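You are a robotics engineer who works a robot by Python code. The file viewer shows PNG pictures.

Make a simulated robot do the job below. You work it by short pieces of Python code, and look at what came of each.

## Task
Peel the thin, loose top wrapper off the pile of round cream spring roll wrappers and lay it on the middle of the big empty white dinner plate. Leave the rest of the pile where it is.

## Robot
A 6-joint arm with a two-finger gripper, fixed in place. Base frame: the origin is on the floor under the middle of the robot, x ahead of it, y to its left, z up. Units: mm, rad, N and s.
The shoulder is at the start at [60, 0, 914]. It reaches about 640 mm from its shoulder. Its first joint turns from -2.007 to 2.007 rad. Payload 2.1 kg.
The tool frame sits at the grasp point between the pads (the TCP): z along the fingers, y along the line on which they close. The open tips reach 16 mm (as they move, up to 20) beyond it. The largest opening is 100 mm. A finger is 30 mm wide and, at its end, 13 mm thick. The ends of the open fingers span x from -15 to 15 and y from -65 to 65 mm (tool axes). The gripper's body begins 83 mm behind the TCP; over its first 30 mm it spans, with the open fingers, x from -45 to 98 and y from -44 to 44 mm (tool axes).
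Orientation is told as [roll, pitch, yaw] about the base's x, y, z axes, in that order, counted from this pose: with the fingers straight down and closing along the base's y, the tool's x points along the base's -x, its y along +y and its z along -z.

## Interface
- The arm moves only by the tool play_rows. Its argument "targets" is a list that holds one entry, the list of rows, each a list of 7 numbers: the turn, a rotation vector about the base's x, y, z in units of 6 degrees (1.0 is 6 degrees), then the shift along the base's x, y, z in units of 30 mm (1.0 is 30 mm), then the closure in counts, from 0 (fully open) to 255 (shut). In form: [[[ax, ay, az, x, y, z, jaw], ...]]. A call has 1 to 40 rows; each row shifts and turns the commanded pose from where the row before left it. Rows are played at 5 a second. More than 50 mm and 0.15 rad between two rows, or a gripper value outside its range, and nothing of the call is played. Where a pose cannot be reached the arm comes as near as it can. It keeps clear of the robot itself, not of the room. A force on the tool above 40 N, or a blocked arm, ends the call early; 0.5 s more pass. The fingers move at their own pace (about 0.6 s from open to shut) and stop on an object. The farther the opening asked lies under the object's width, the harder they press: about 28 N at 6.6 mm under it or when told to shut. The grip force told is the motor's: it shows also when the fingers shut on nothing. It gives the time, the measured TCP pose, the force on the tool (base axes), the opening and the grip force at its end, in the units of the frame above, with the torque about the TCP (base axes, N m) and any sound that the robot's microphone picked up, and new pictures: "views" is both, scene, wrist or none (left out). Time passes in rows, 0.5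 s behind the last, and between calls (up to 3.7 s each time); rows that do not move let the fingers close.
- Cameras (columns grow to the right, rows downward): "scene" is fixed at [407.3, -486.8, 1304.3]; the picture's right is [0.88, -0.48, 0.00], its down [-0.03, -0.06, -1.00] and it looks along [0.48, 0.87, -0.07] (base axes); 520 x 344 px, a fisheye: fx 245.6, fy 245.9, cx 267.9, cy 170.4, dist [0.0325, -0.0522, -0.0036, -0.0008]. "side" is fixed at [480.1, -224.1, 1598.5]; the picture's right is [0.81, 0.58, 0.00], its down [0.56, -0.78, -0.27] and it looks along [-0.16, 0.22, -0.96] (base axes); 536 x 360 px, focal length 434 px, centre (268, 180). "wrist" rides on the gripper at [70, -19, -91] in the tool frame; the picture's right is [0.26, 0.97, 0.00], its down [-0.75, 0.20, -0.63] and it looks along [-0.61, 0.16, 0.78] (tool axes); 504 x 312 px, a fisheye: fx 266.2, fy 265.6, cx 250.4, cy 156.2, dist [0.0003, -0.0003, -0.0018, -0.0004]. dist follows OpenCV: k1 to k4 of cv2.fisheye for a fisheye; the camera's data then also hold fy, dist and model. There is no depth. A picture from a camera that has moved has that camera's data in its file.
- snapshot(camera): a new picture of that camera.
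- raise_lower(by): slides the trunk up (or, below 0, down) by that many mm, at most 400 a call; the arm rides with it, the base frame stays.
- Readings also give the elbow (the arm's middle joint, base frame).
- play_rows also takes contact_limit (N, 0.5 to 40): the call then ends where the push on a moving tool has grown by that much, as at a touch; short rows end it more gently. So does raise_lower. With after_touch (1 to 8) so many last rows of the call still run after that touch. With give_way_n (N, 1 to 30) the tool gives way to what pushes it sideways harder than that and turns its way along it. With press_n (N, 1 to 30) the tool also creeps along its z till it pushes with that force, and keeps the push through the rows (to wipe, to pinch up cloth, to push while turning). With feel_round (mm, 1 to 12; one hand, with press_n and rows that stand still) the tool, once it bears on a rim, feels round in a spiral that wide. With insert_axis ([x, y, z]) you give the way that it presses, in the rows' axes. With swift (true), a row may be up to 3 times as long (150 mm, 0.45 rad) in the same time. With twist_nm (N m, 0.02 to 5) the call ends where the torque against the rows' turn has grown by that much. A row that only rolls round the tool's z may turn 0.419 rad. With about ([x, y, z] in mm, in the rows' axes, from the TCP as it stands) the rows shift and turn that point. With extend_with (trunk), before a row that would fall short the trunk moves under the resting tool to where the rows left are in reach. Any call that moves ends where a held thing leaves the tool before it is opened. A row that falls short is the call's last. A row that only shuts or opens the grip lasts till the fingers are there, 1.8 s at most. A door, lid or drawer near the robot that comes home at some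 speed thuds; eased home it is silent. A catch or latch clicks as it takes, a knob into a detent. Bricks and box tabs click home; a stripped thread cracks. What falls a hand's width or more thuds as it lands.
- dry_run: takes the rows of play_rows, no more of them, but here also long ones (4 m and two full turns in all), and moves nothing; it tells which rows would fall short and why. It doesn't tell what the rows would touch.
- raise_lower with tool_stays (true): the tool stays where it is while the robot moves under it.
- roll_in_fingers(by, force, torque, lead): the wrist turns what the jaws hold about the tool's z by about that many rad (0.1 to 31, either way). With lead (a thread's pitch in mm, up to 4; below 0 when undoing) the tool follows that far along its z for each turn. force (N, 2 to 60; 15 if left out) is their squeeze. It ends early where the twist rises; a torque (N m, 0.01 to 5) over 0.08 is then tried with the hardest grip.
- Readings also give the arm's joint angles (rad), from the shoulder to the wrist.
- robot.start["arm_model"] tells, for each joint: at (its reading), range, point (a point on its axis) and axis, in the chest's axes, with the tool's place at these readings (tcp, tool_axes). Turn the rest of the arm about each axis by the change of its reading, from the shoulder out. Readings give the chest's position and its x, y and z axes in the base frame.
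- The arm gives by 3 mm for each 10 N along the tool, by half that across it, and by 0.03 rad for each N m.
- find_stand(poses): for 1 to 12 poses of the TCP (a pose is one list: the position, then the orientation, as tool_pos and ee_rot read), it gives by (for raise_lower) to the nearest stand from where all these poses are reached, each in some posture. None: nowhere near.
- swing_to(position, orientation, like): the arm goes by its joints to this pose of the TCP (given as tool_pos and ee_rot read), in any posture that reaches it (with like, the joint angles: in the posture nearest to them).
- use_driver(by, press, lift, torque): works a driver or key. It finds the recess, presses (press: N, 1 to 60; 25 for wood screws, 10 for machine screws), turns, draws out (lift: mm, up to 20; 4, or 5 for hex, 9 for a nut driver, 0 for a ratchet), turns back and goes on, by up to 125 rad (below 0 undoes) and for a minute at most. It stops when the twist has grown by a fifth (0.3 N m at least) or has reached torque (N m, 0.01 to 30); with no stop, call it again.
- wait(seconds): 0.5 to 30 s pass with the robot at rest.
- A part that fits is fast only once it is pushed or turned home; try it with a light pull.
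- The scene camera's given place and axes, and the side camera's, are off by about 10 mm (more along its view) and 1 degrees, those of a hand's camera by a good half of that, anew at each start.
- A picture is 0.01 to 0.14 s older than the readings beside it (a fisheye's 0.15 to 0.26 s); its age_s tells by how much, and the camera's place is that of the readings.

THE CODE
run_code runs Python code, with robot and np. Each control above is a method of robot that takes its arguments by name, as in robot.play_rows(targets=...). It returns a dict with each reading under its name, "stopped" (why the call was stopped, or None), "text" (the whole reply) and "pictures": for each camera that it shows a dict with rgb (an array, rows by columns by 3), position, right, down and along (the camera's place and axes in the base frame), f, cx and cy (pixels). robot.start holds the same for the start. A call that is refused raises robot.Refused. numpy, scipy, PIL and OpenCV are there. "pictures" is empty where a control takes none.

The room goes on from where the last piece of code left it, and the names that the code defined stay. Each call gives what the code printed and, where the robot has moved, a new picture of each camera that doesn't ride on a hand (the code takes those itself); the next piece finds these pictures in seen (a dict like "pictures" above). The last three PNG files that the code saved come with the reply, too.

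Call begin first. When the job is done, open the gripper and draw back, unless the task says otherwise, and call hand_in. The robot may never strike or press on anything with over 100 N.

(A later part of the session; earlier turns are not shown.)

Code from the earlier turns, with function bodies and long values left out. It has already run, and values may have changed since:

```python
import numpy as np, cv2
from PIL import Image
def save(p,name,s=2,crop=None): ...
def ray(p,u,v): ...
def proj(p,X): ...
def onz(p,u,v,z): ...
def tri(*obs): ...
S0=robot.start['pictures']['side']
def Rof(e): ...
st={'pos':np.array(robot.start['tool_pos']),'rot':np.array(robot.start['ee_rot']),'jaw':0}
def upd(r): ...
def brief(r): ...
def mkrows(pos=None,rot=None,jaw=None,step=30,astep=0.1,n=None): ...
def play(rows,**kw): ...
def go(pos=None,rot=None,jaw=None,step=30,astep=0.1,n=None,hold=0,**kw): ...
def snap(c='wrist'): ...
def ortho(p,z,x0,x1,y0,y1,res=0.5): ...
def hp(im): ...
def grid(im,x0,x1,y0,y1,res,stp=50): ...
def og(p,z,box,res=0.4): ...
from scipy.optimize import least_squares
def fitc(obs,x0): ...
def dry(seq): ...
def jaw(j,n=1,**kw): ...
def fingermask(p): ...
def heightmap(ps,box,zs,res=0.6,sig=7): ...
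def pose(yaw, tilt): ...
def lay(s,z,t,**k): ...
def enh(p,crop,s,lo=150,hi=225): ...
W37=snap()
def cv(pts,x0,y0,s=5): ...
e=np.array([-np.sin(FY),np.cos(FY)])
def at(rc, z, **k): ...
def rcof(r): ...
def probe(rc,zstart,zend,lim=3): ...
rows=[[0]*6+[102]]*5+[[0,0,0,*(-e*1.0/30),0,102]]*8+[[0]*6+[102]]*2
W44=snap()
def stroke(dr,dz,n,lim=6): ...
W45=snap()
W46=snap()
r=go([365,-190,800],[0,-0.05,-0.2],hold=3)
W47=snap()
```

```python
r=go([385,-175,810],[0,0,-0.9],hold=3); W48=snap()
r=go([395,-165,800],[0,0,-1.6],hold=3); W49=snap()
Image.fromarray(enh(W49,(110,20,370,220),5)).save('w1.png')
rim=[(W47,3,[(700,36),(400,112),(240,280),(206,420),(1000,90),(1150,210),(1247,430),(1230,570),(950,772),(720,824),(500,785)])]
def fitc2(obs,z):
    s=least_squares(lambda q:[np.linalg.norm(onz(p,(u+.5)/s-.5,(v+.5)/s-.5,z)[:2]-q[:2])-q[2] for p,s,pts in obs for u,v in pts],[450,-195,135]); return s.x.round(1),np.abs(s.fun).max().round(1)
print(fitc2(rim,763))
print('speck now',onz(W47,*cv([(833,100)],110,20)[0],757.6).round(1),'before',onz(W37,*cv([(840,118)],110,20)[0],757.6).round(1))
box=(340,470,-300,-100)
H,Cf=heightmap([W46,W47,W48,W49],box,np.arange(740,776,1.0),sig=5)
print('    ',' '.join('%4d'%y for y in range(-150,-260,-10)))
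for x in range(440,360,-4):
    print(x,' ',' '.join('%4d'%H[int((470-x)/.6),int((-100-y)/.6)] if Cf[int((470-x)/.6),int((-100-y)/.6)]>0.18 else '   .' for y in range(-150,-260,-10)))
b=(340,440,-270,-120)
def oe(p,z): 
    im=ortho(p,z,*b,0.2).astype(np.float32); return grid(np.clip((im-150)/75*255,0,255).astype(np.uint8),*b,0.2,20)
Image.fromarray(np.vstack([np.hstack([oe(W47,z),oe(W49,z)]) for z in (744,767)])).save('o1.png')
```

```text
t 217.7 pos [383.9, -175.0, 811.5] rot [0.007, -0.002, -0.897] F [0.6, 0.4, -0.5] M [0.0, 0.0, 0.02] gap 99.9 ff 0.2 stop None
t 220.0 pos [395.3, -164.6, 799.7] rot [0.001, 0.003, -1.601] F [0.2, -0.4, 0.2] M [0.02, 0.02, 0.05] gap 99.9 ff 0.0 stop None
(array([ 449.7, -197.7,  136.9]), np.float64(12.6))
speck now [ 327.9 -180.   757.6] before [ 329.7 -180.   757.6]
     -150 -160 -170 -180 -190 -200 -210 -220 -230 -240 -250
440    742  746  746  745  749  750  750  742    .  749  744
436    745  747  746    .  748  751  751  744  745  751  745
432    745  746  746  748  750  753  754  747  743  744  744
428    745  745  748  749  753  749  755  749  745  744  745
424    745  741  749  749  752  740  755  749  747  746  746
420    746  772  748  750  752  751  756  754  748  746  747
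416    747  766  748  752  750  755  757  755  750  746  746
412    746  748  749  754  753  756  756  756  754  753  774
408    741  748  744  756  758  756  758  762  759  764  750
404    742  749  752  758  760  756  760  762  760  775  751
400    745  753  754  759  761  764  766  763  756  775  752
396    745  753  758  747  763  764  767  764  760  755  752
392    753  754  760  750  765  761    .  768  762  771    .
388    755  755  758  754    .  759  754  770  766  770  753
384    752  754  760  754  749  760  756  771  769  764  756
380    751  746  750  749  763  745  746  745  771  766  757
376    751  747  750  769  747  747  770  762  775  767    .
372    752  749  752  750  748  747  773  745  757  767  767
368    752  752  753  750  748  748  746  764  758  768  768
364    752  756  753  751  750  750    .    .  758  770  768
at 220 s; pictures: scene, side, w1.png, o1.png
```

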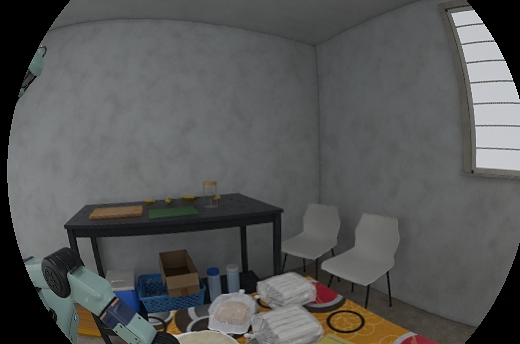

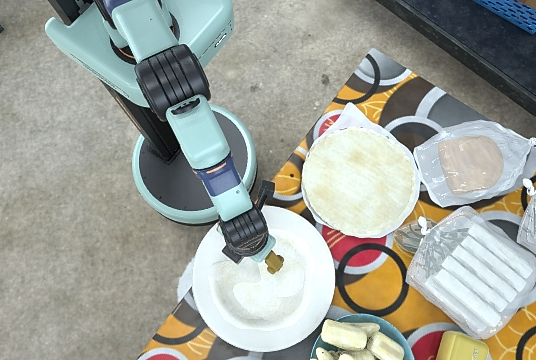

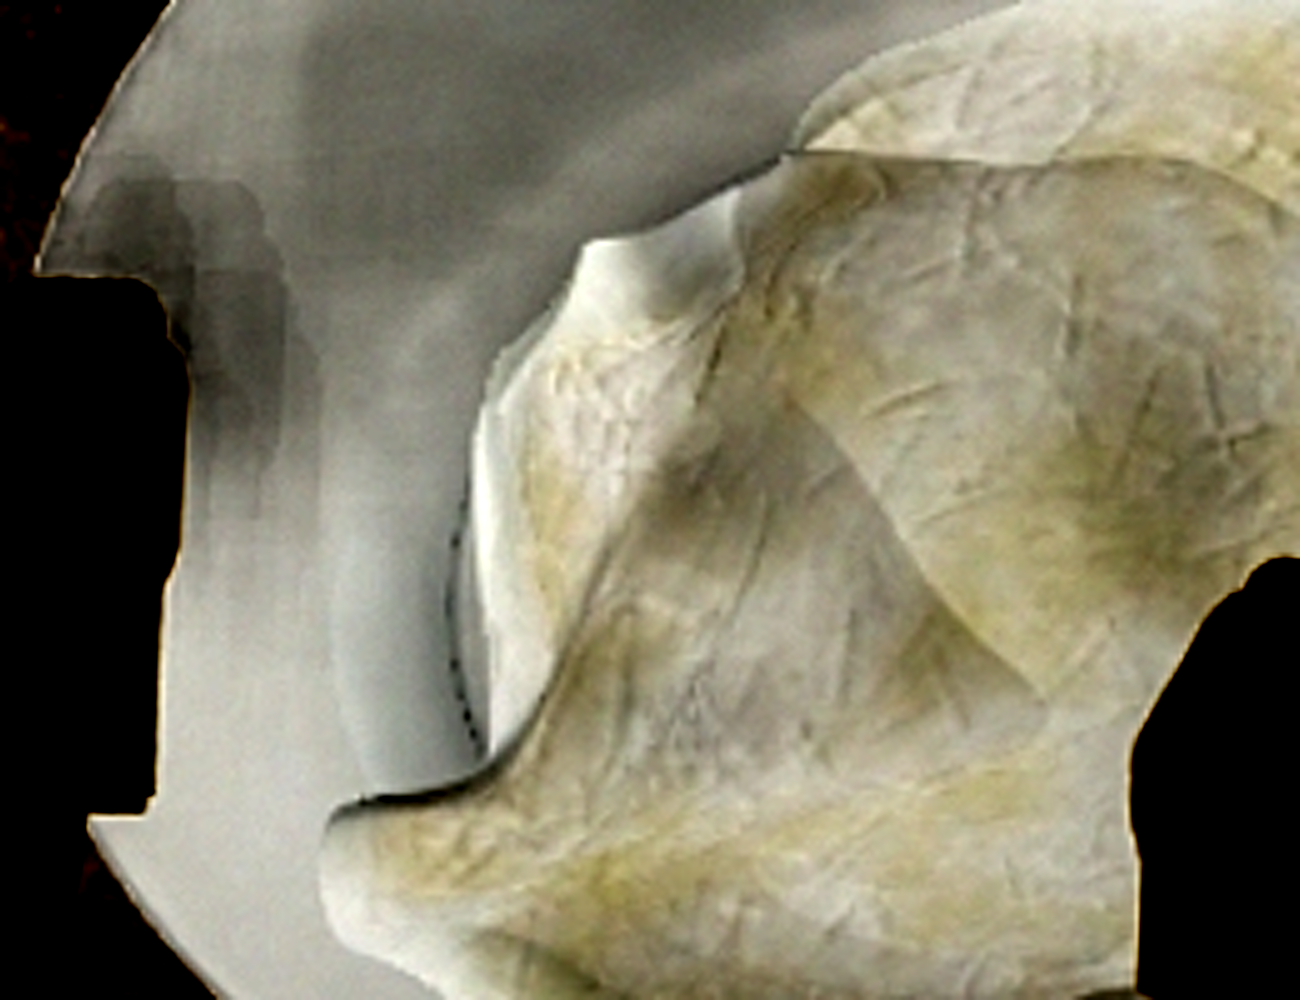

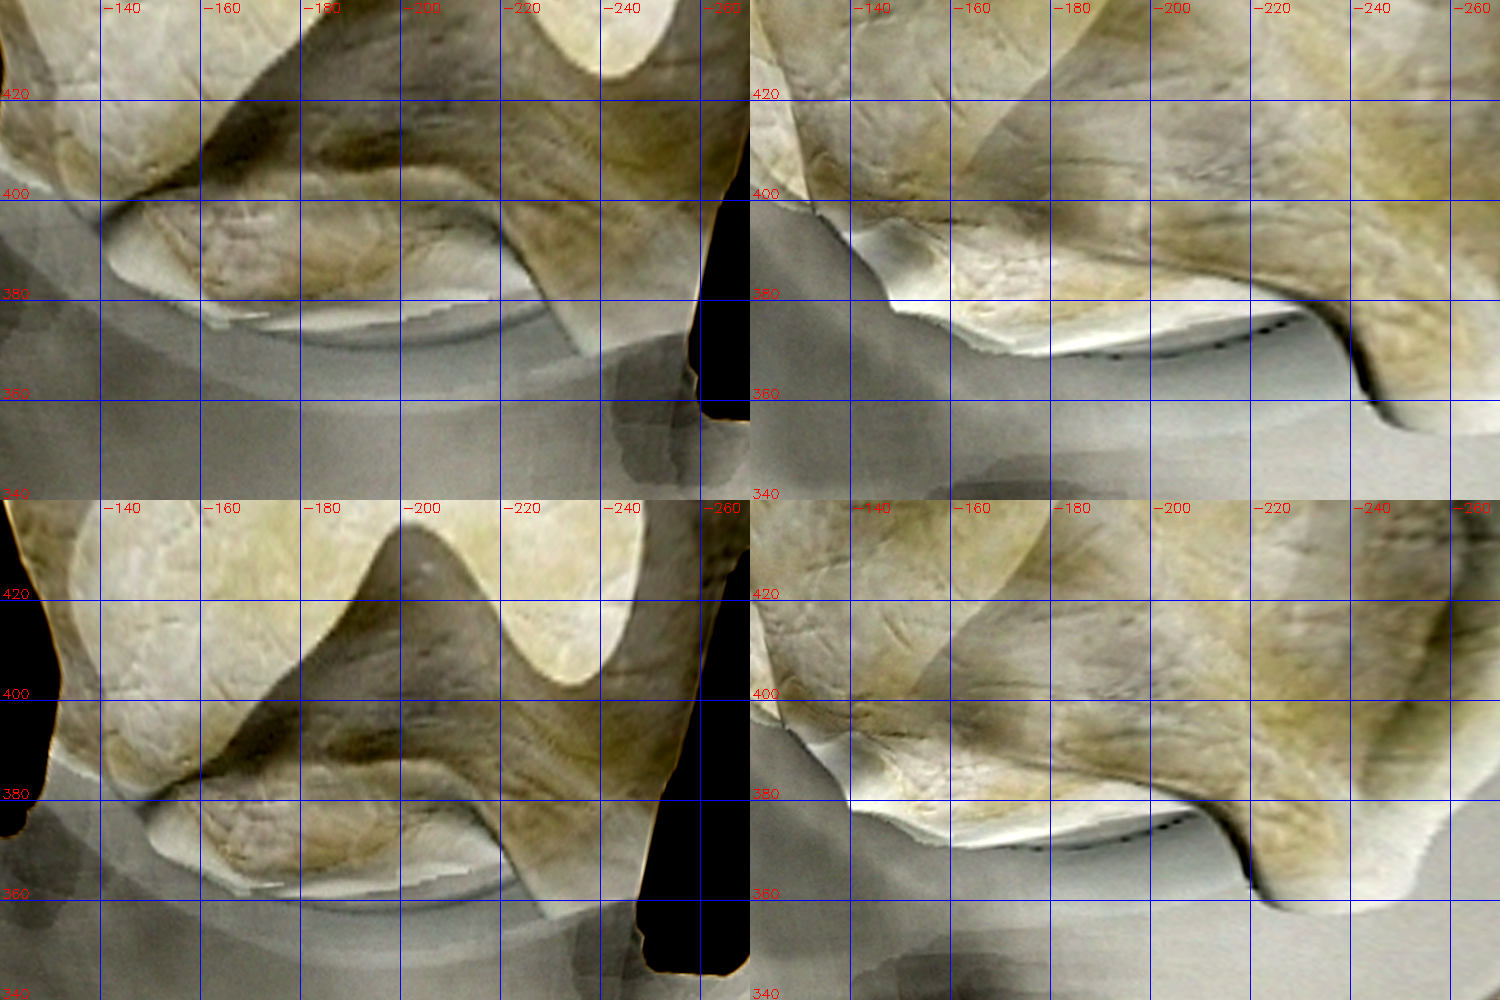

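```python
C=np.array([450.5,-194.8]); FY=-1.63
e=np.array([-np.sin(FY),np.cos(FY)])
r=go([410,-185,810],pose(FY,0.06),jaw=102,hold=1)
r=at(67,798,step=5,hold=2)
r=at(66,786,step=2,hold=2)
W50=snap(); save(W50,'w1.png',3)
r=at(63,777,step=1.5,hold=2)
W51=snap(); save(W51,'w2.png',3)
```

```text
t 221.1 pos [409.3, -185.9, 809.9] rot [0.057, -0.001, -1.633] F [-0.6, 0.3, 0.1] M [0.0, 0.01, 0.02] gap 59.9 ff 0.1 stop None
t 222.4 pos [424.4, -192.1, 798.3] rot [0.116, -0.002, -1.633] F [-0.4, 0.0, 0.0] M [-0.01, 0.0, -0.04] gap 59.9 ff 0.1 stop None
t 224.4 pos [423.2, -193.6, 786.2] rot [0.116, -0.002, -1.633] F [-0.3, -0.2, -0.3] M [0.0, -0.02, 0.01] gap 59.9 ff 0.0 stop None
t 226.3 pos [427.0, -192.2, 776.1] rot [0.124, 0.001, -1.626] F [0.8, 0.0, -0.6] M [-0.02, 0.02, 0.01] gap 59.9 ff 0.0 stop None
at 226 s; pictures: scene, side, w1.png, w2.png
```

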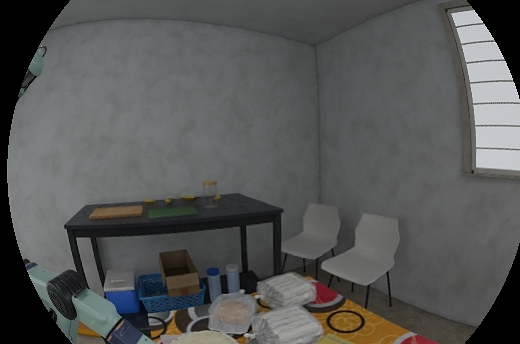

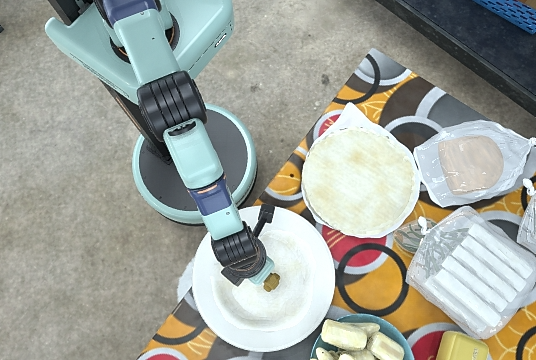

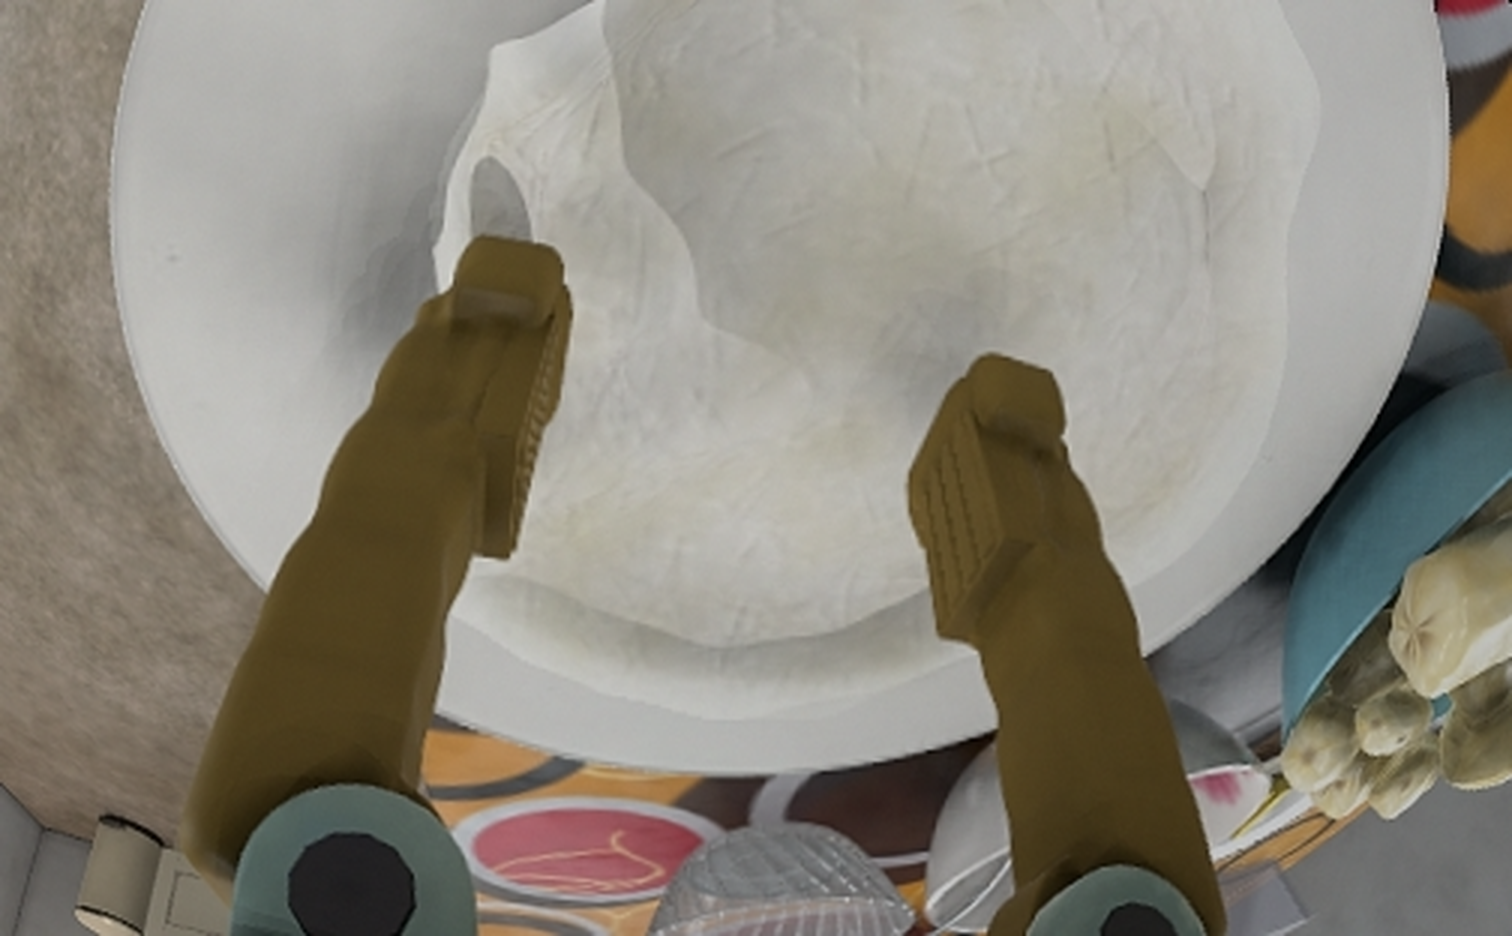

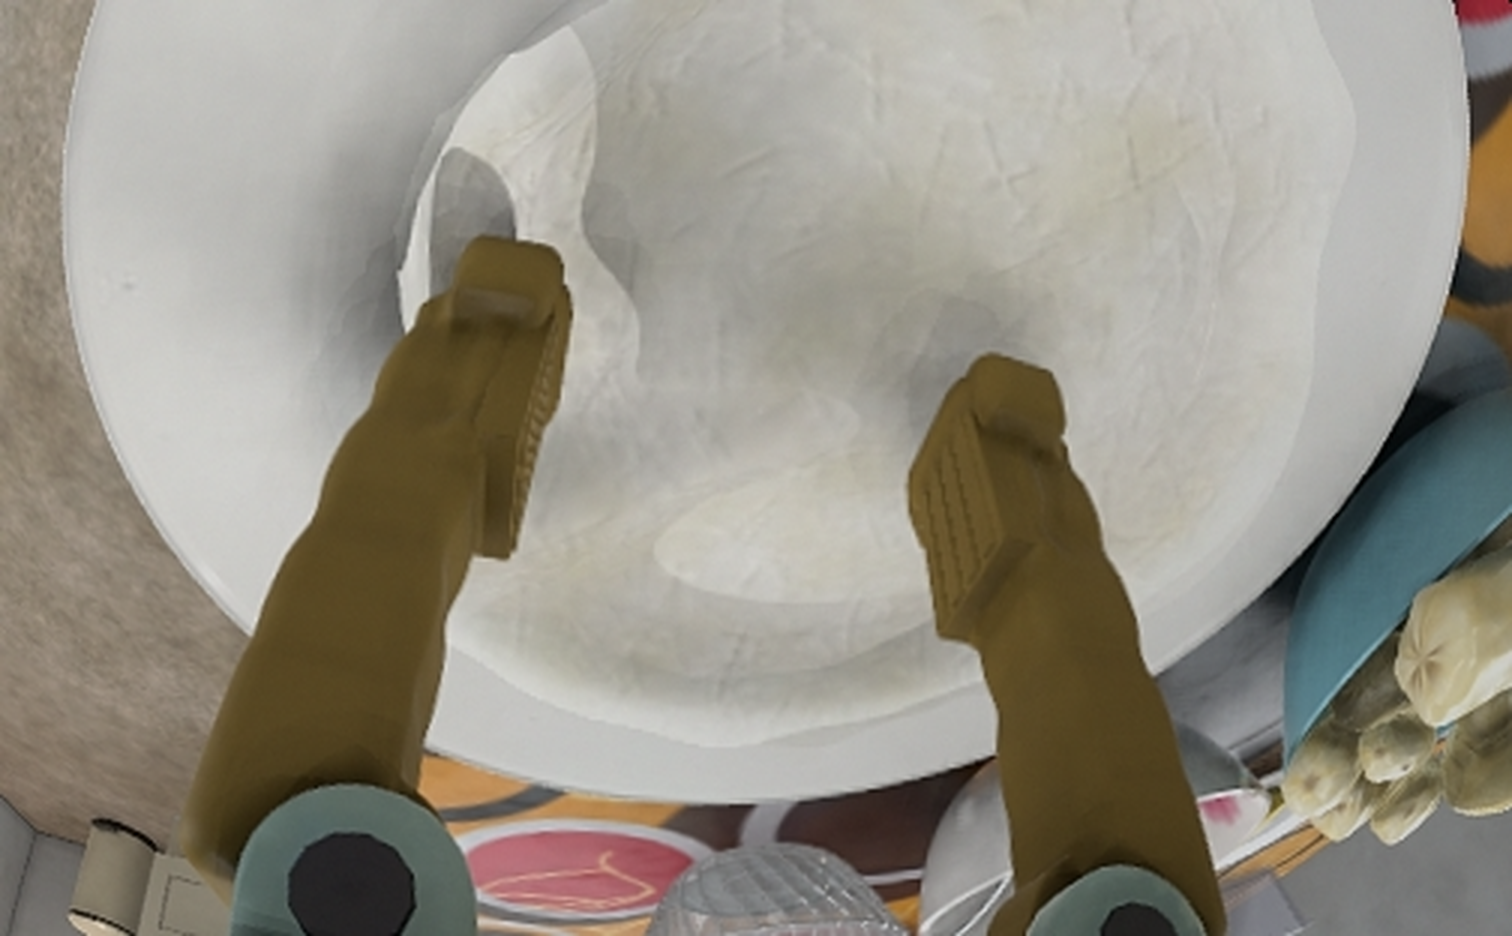

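```python
r=at(62,765,step=0.8,contact_limit=3); print(rcof(r))
W52=snap(); save(W52,'w1.png',3)
n=int(round(77-rcof(r)))
rows=[[0]*6+[102]]*5+[[0,0,0,*(-e*1.0/30),0,102]]*n+[[0]*6+[102]]*2
r=play(rows,press_n=3)
print(rcof(r),r['tool_pos'][2])
W53=snap(); save(W53,'w2.png',3)
```

```text
t 228.7 pos [429.4, -194.5, 771.3] rot [0.124, 0.001, -1.626] F [0.9, 0.2, 0.8] M [0.01, 0.02, 0.0] gap 59.9 ff 0.1 stop stopped in row 9: the force on the tool changed by as much as was asked; the commanded pose now lies on the row's line, as far along as the tool got
60.480782987482314
t 233.7 pos [411.0, -191.6, 772.5] rot [0.124, 0.0, -1.626] F [0.9, 0.4, 3.7] M [-0.04, 0.04, 0.0] gap 59.5 ff 0.1 stop None
79.02013608780176 772.5
at 234 s; pictures: scene, side, w1.png, w2.png
```

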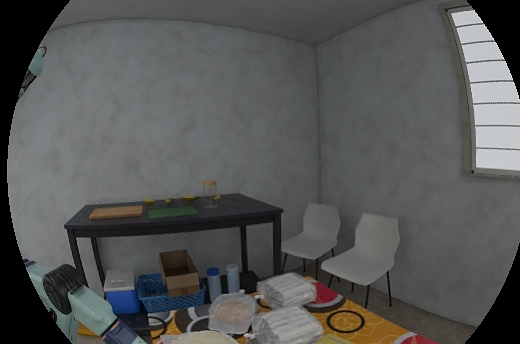

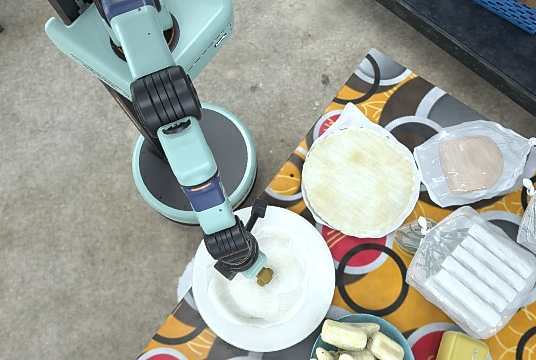

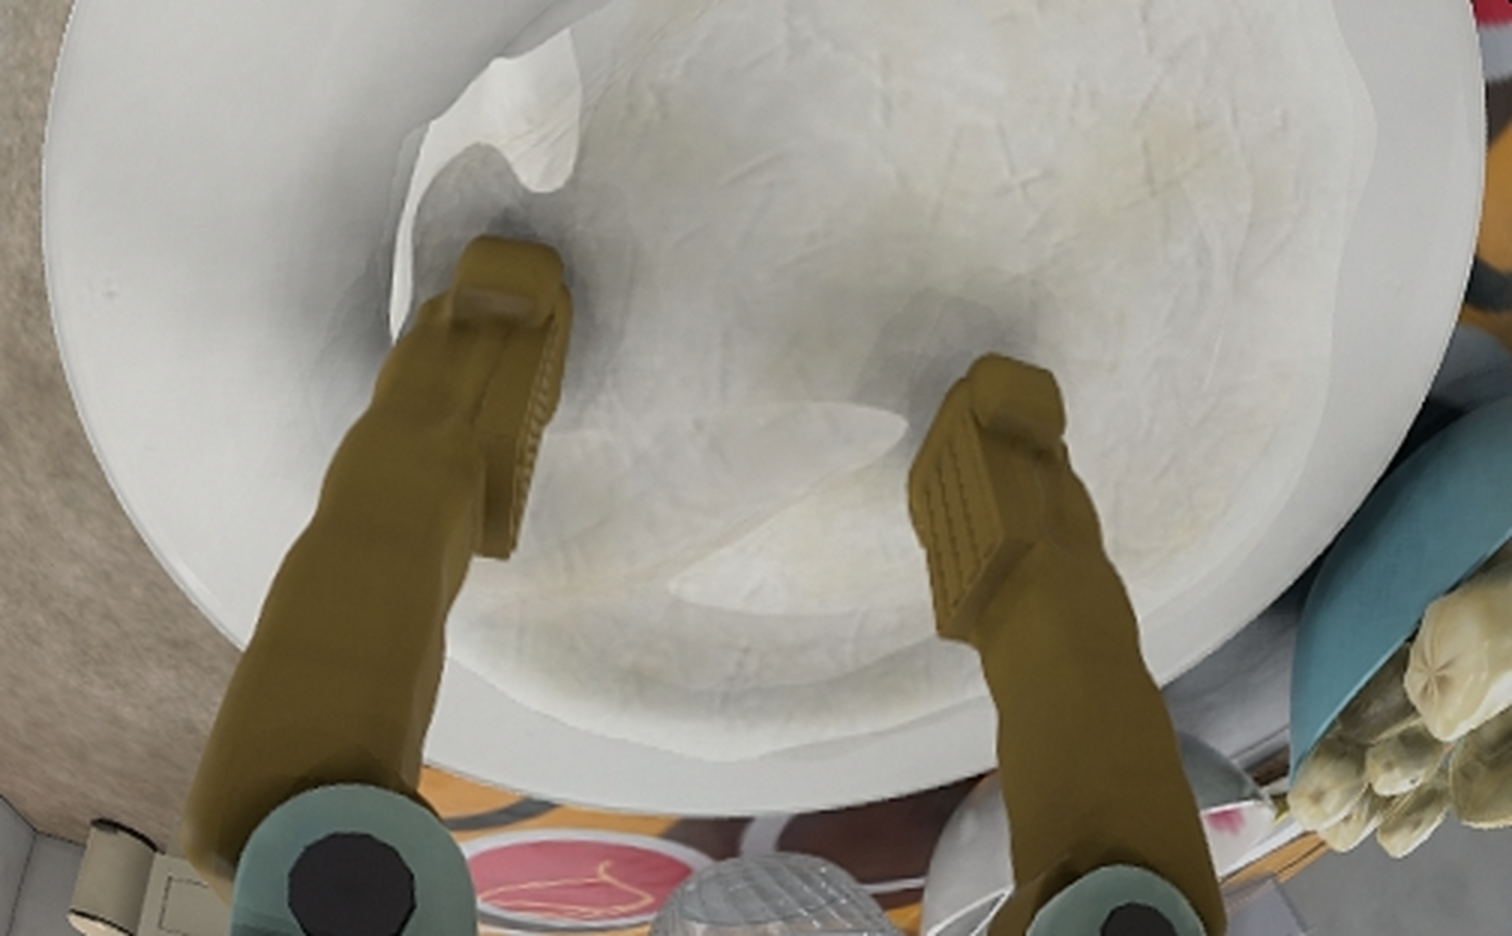

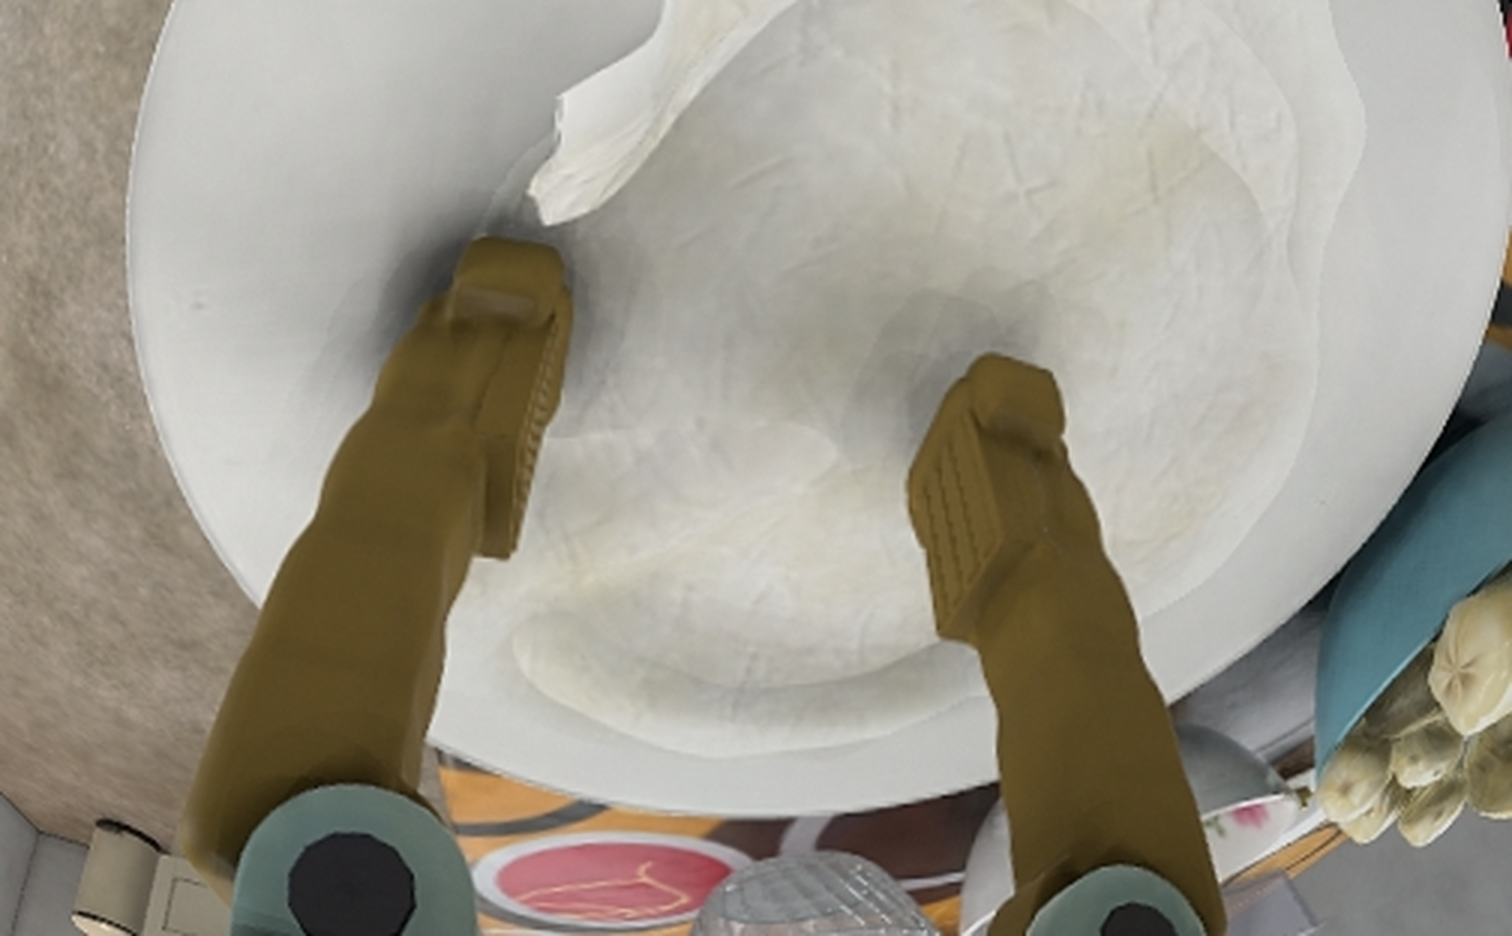

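```python
r=go(st['pos']+[2,0,25],step=3,hold=2)
r=go([395,-165,803],[0,0,-1.6],jaw=0,hold=3); W54=snap()
r=go([385,-180,805],[0,0,-1.0],hold=1); W55=snap()
r=go([365,-190,800],[0,-0.05,-0.2],hold=3); W56=snap()
Image.fromarray(enh(W54,(110,20,370,220),5)).save('w1.png')
Image.fromarray(enh(W56,(110,20,370,220),5)).save('w2.png')
save(W54,'w3.png',3)
```

```text
t 236.1 pos [411.9, -192.4, 794.3] rot [0.124, 0.001, -1.626] F [0.5, -0.4, 0.6] M [-0.02, 0.0, 0.03] gap 60.1 ff 0.0 stop None
t 237.1 pos [394.2, -165.0, 803.9] rot [0.003, 0.003, -1.601] F [0.5, -0.6, -0.5] M [0.0, 0.03, -0.01] gap 100.0 ff 0.0 stop None
t 239.0 pos [385.9, -179.5, 805.2] rot [0.0, -0.002, -0.999] F [0.3, -0.7, 0.0] M [0.01, -0.01, 0.01] gap 100.0 ff 0.0 stop None
t 241.4 pos [365.5, -190.3, 799.8] rot [-0.003, -0.053, -0.201] F [0.7, -0.3, 0.1] M [0.0, 0.02, 0.0] gap 100.0 ff 0.1 stop None
at 241 s; pictures: scene, side, w1.png, w2.png, w3.png
```

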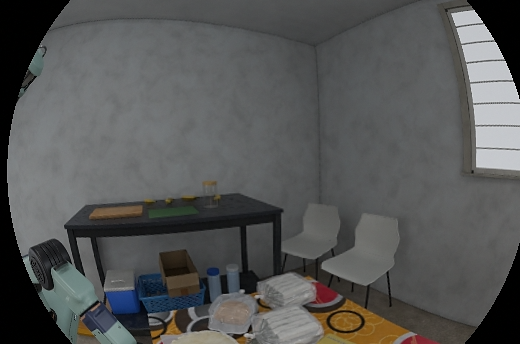

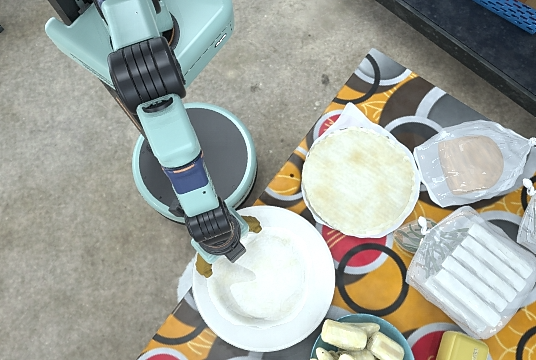

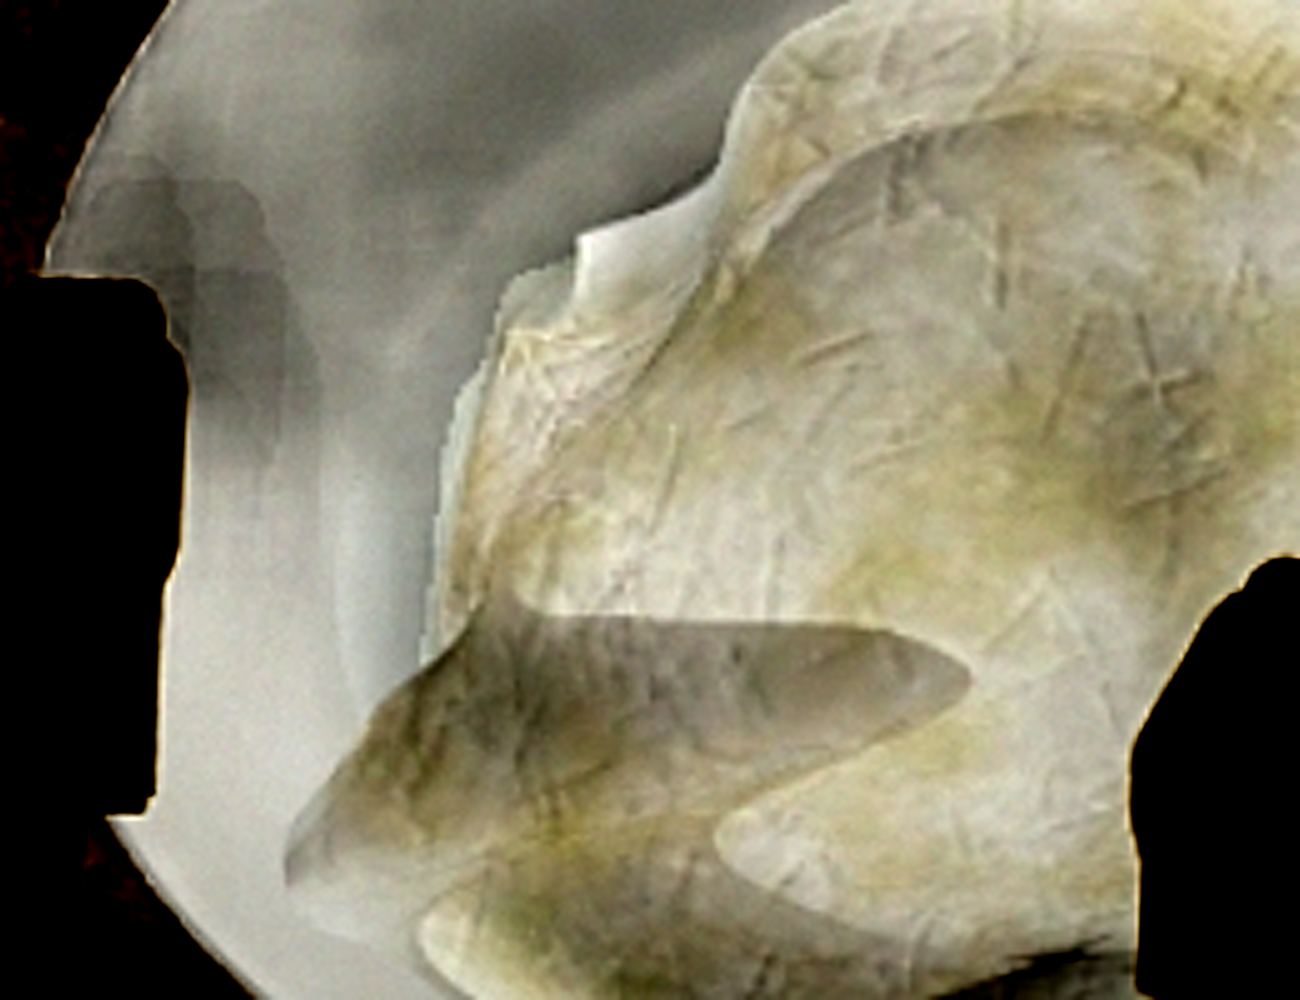

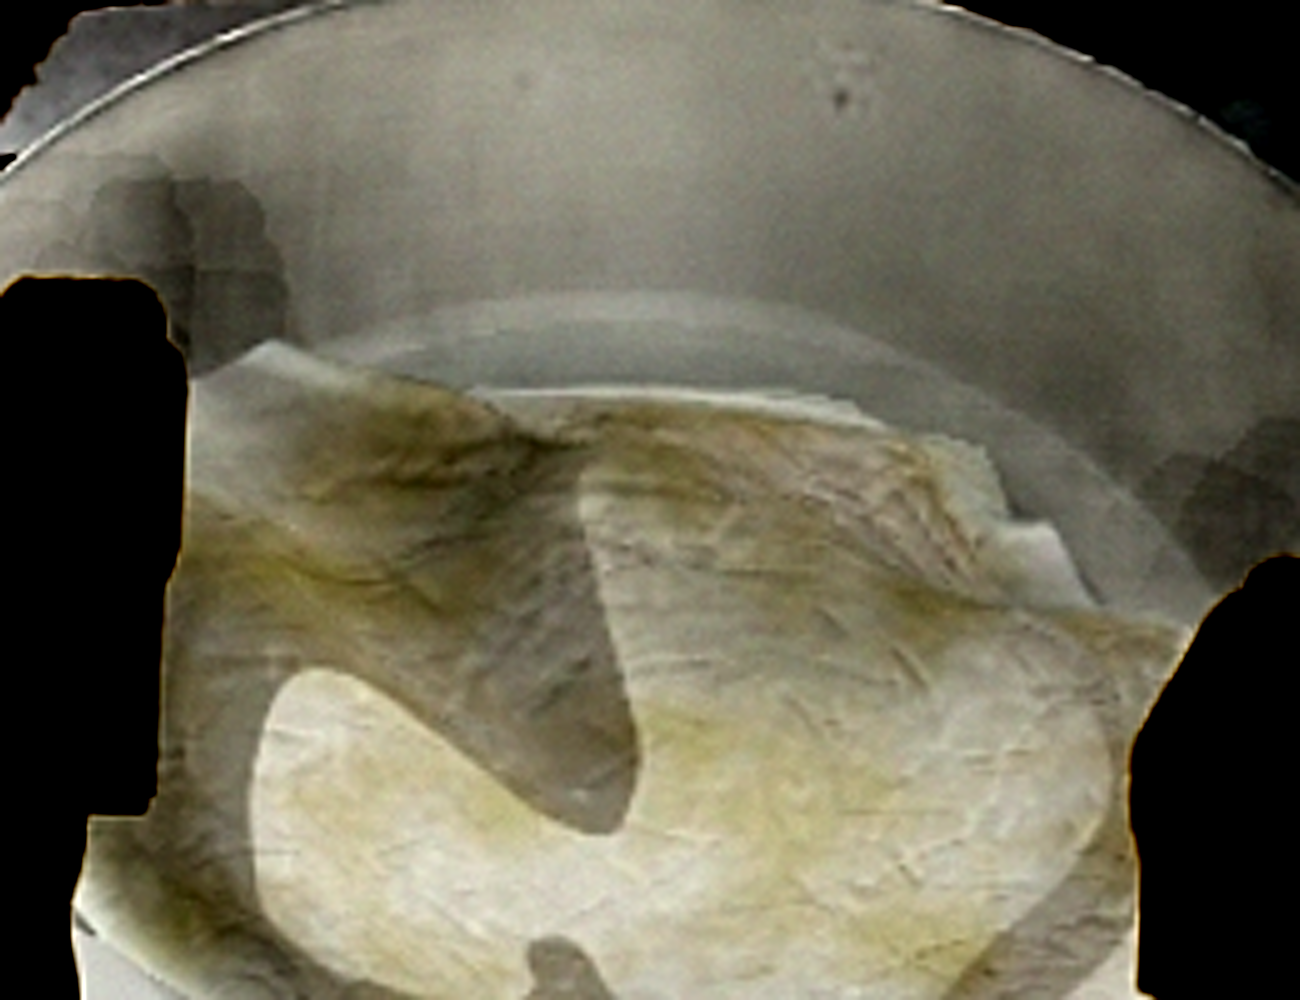

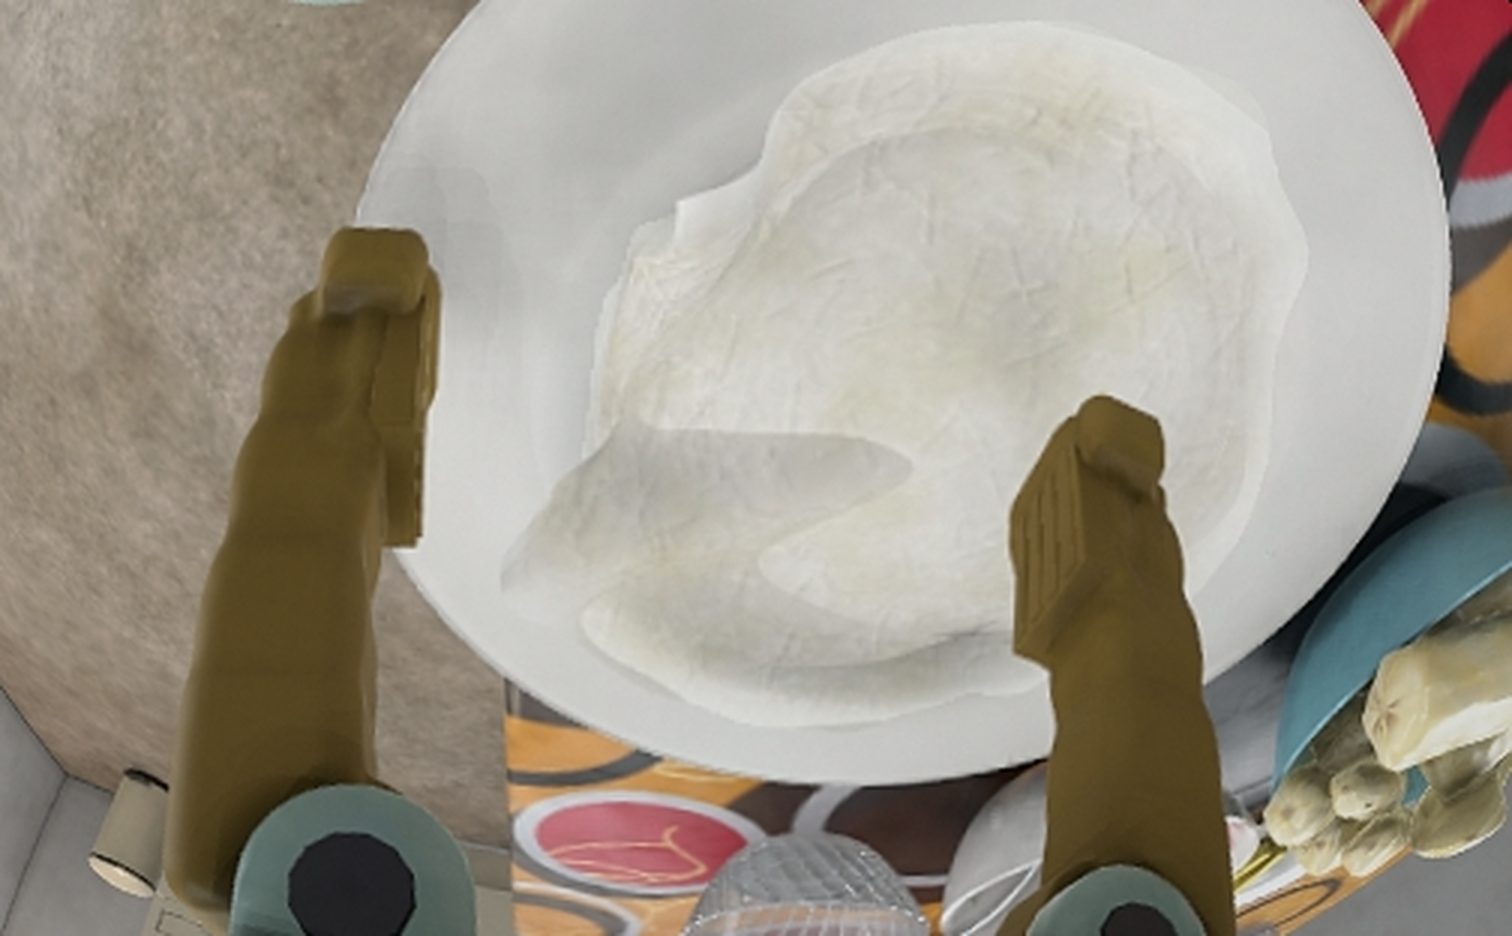

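```python
r=go([360,-190,900],[0,0.05,-0.1],hold=3); W57=snap()
save(W57,'w1.png',3)
r=go([300,-40,1000],[0,0,0],hold=3)
Sd=snap('side')
b=(300,600,-345,-45)
def oe(p,z,lo,hi): 
    im=ortho(p,z,*b,0.4).astype(np.float32); return grid(np.clip((im-lo)/(hi-lo)*255,0,255).astype(np.uint8),*b,0.4,50)
Image.fromarray(np.hstack([oe(W57,753,160,235),oe(Sd,753,200,255)])).save('o1.png')
box=(340,570,-310,-80)
H,Cf=heightmap([W54,W55,W56,W57],box,np.arange(740,780,1.0),sig=6)
print('    ',' '.join('%4d'%y for y in range(-100,-300,-12)))
for x in range(550,350,-10):
    print(x,' ',' '.join('%4d'%H[int((570-x)/.6),int((-80-y)/.6)] if Cf[int((570-x)/.6),int((-80-y)/.6)]>0.2 else '   .' for y in range(-100,-300,-12)))
```

```text
t 242.9 pos [360.2, -190.8, 900.5] rot [-0.002, 0.047, -0.099] F [0.1, -1.1, 1.1] M [-0.01, 0.05, 0.02] gap 100.0 ff 0.0 stop None
t 245.0 pos [300.1, -40.0, 1000.0] rot [-0.001, 0.006, -0.002] F [0.2, 0.0, -0.8] M [0.03, 0.0, -0.01] gap 100.0 ff 0.1 stop None
     -100 -112 -124 -136 -148 -160 -172 -184 -196 -208 -220 -232 -244 -256 -268 -280 -292
550      .    .    .    .  740  742    .  753  748    .    .    .    .  768  765  764  762
540    764    .    .    .    .  754  748  756  757  759  759  758    .  774  769  765  763
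530      .    .    .    .  757  755    .  758  757  762  762  760  757    .  774  742  765
520      .    .    .  756  752    .  743  759    .  766  752  764  759  757  778    .    .
510      .  740  756  754  748    .    .  750  751    .    .  769  754  759  758  778  773
500      .  759  761    .  749  779  747  763    .  749    .  773  770    .  760  779  774
490    759  760    .  753  745  744  747    .    .    .  745  743  743  742  741  756  778
480    758  764    .  746  745  744  749  745  759  745  745  745  744  745  747  758  779
470      .    .  740  779    .  745  772  746  745    .  745  745  744  744  751  752  756
460    752  748    .  764  744  745  744  744  745    .  744  744  744  745  755  750  759
450    752  743  746  744  744  744  744  744  746  746  745  744  771  745  761    .  762
440    751  760  746  744  744  744  744  744  749    .  747  745  744  744  767  769  763
430    752    .  752  745  744  744  744  744  748    .  749  745  745    .    .  771  765
420      .    .  756  744  744  744  744  744  745  750  752  748  745    .  767  762  764
410      .  758  764  745  744  744  744  744  746  750  753  751  747    .  761  751  762
400      .  757  750  746  747  744  745  744  745  743  754  755  750    .  754  762  759
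390      .  755  756  751  752  754    .  746  745  744  758  758  754  758    .  756    .
380      .    .  753  750  754  759  750  747  746  746  753  762  757  759    .  756    .
370      .  768    .  755  751  748  748  747  746  754  762  765  764    .  769    .    .
360    779    .    .    .  750  752  747  748  747  747  768  767  775  758    .    .  763
at 245 s; pictures: scene, side, w1.png, o1.png
```

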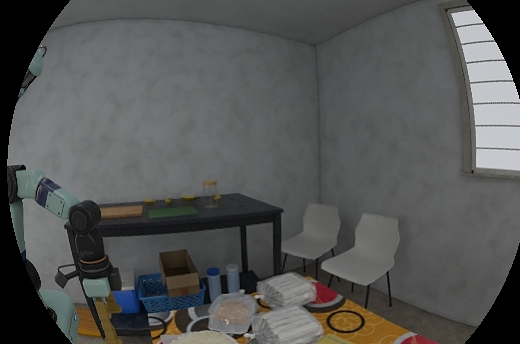

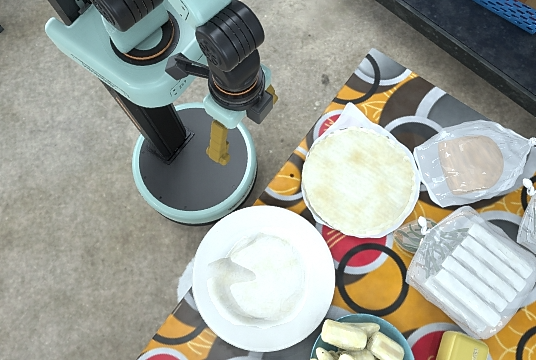

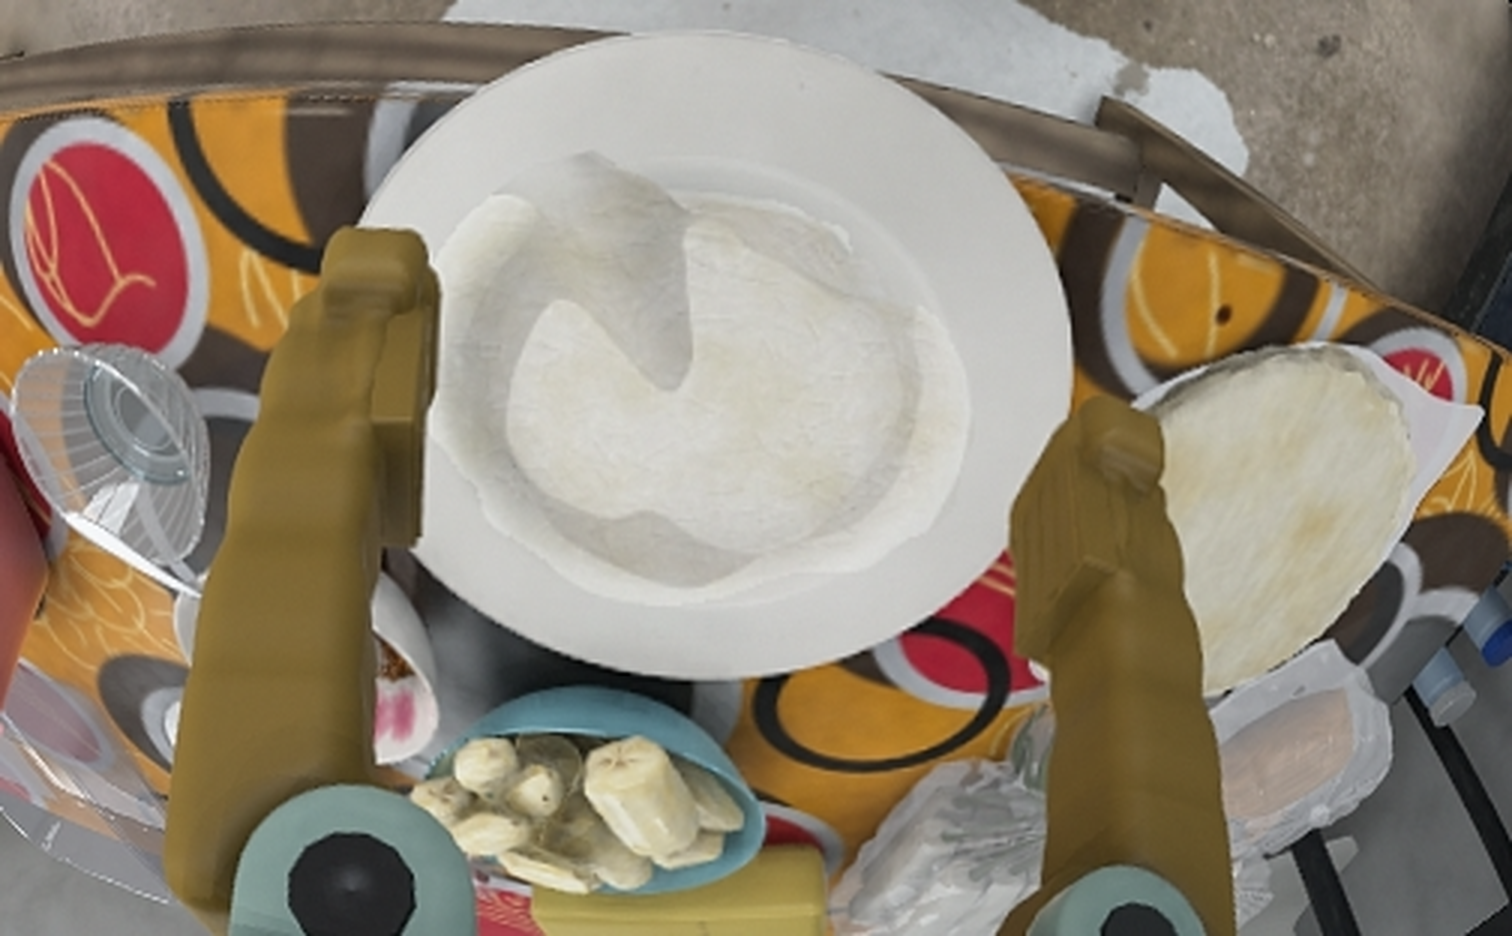

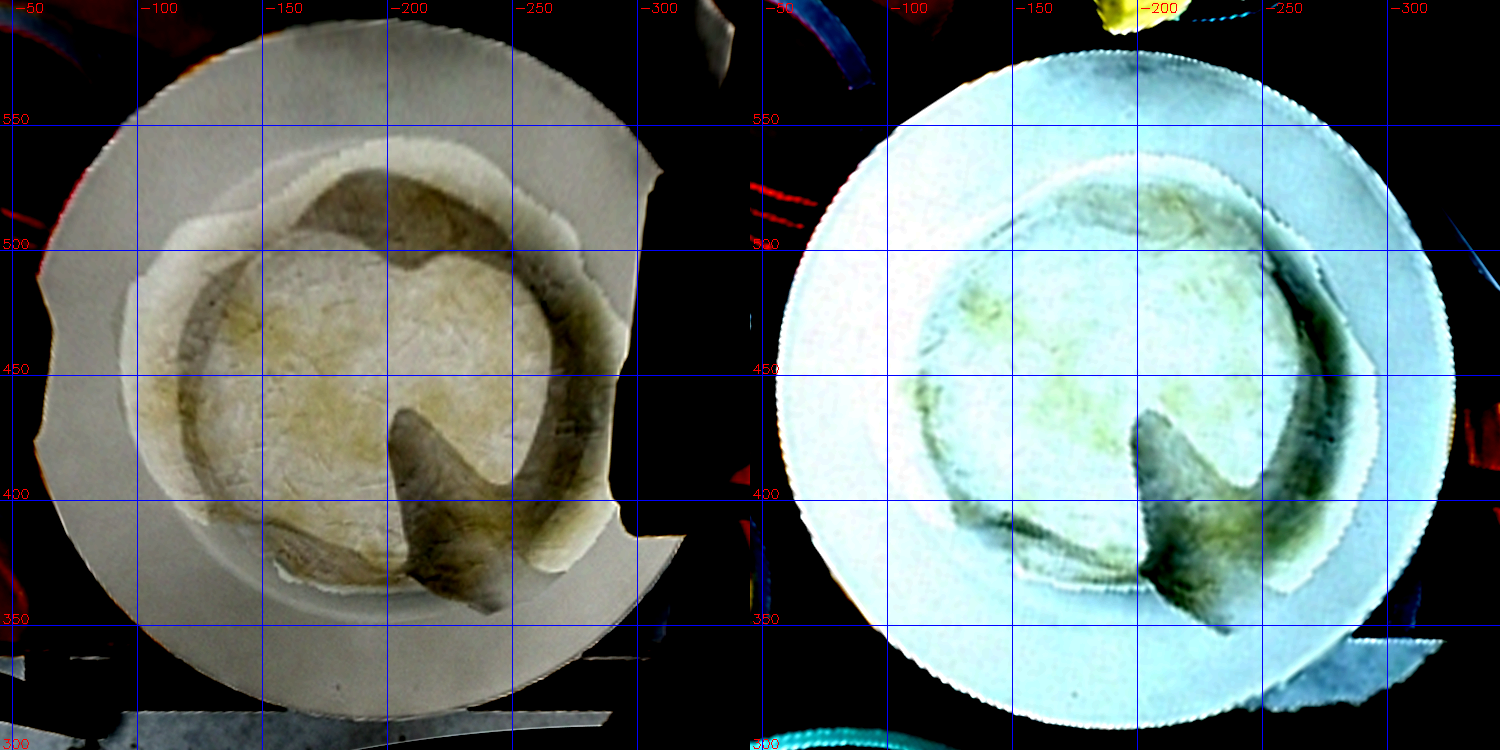

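```python
def poly(P):
    P=np.array(P); x,y=P[:,0],P[:,1]; c=x*np.roll(y,-1)-np.roll(x,-1)*y; A=c.sum()/2
    return abs(A),np.array([((x+np.roll(x,-1))*c).sum(),((y+np.roll(y,-1))*c).sum()])/(6*A)
px=[(400,138),(465,145),(520,185),(575,230),(595,285),(630,335),(632,420),(618,505),(590,550),(565,572),(520,595),(495,612),(450,595),(400,590),(330,590),(275,568),(255,540),(205,522),(160,480),(130,420),(120,350),(130,285),(165,240),(200,216),(260,207),(320,168)]
A,c=poly([(600-v*0.4,-45-u*0.4) for u,v in px]); print('now',A,c,'offset',c-C)
px0=[(370,85),(480,92),(560,135),(625,210),(655,320),(645,440),(595,545),(520,600),(430,620),(350,610),(280,580),(205,560),(150,500),(122,410),(135,320),(145,230),(185,155),(270,105)]
A0,c0=poly([(630-v*0.4,230-u*0.4) for u,v in px0]); print('start',A0,c0,A/A0)
d=np.abs(Sd['rgb'].astype(int)-S0['rgb'].astype(int)).max(2)
Image.fromarray(np.vstack([np.hstack([S0['rgb'],Sd['rgb']]),np.hstack([np.dstack([np.clip(d*3,0,255).astype(np.uint8)]*3),np.zeros_like(S0['rgb'])])])).resize((1608,1080)).save('d.png')
```

```text
now 28976.8 [ 448.86458132 -199.80919356] offset [-1.63541868 -5.00919356]
start 36484.799999999996 [489.62516189  74.04770425] 0.7942156733763102
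at 245 s; pictures: d.png
```

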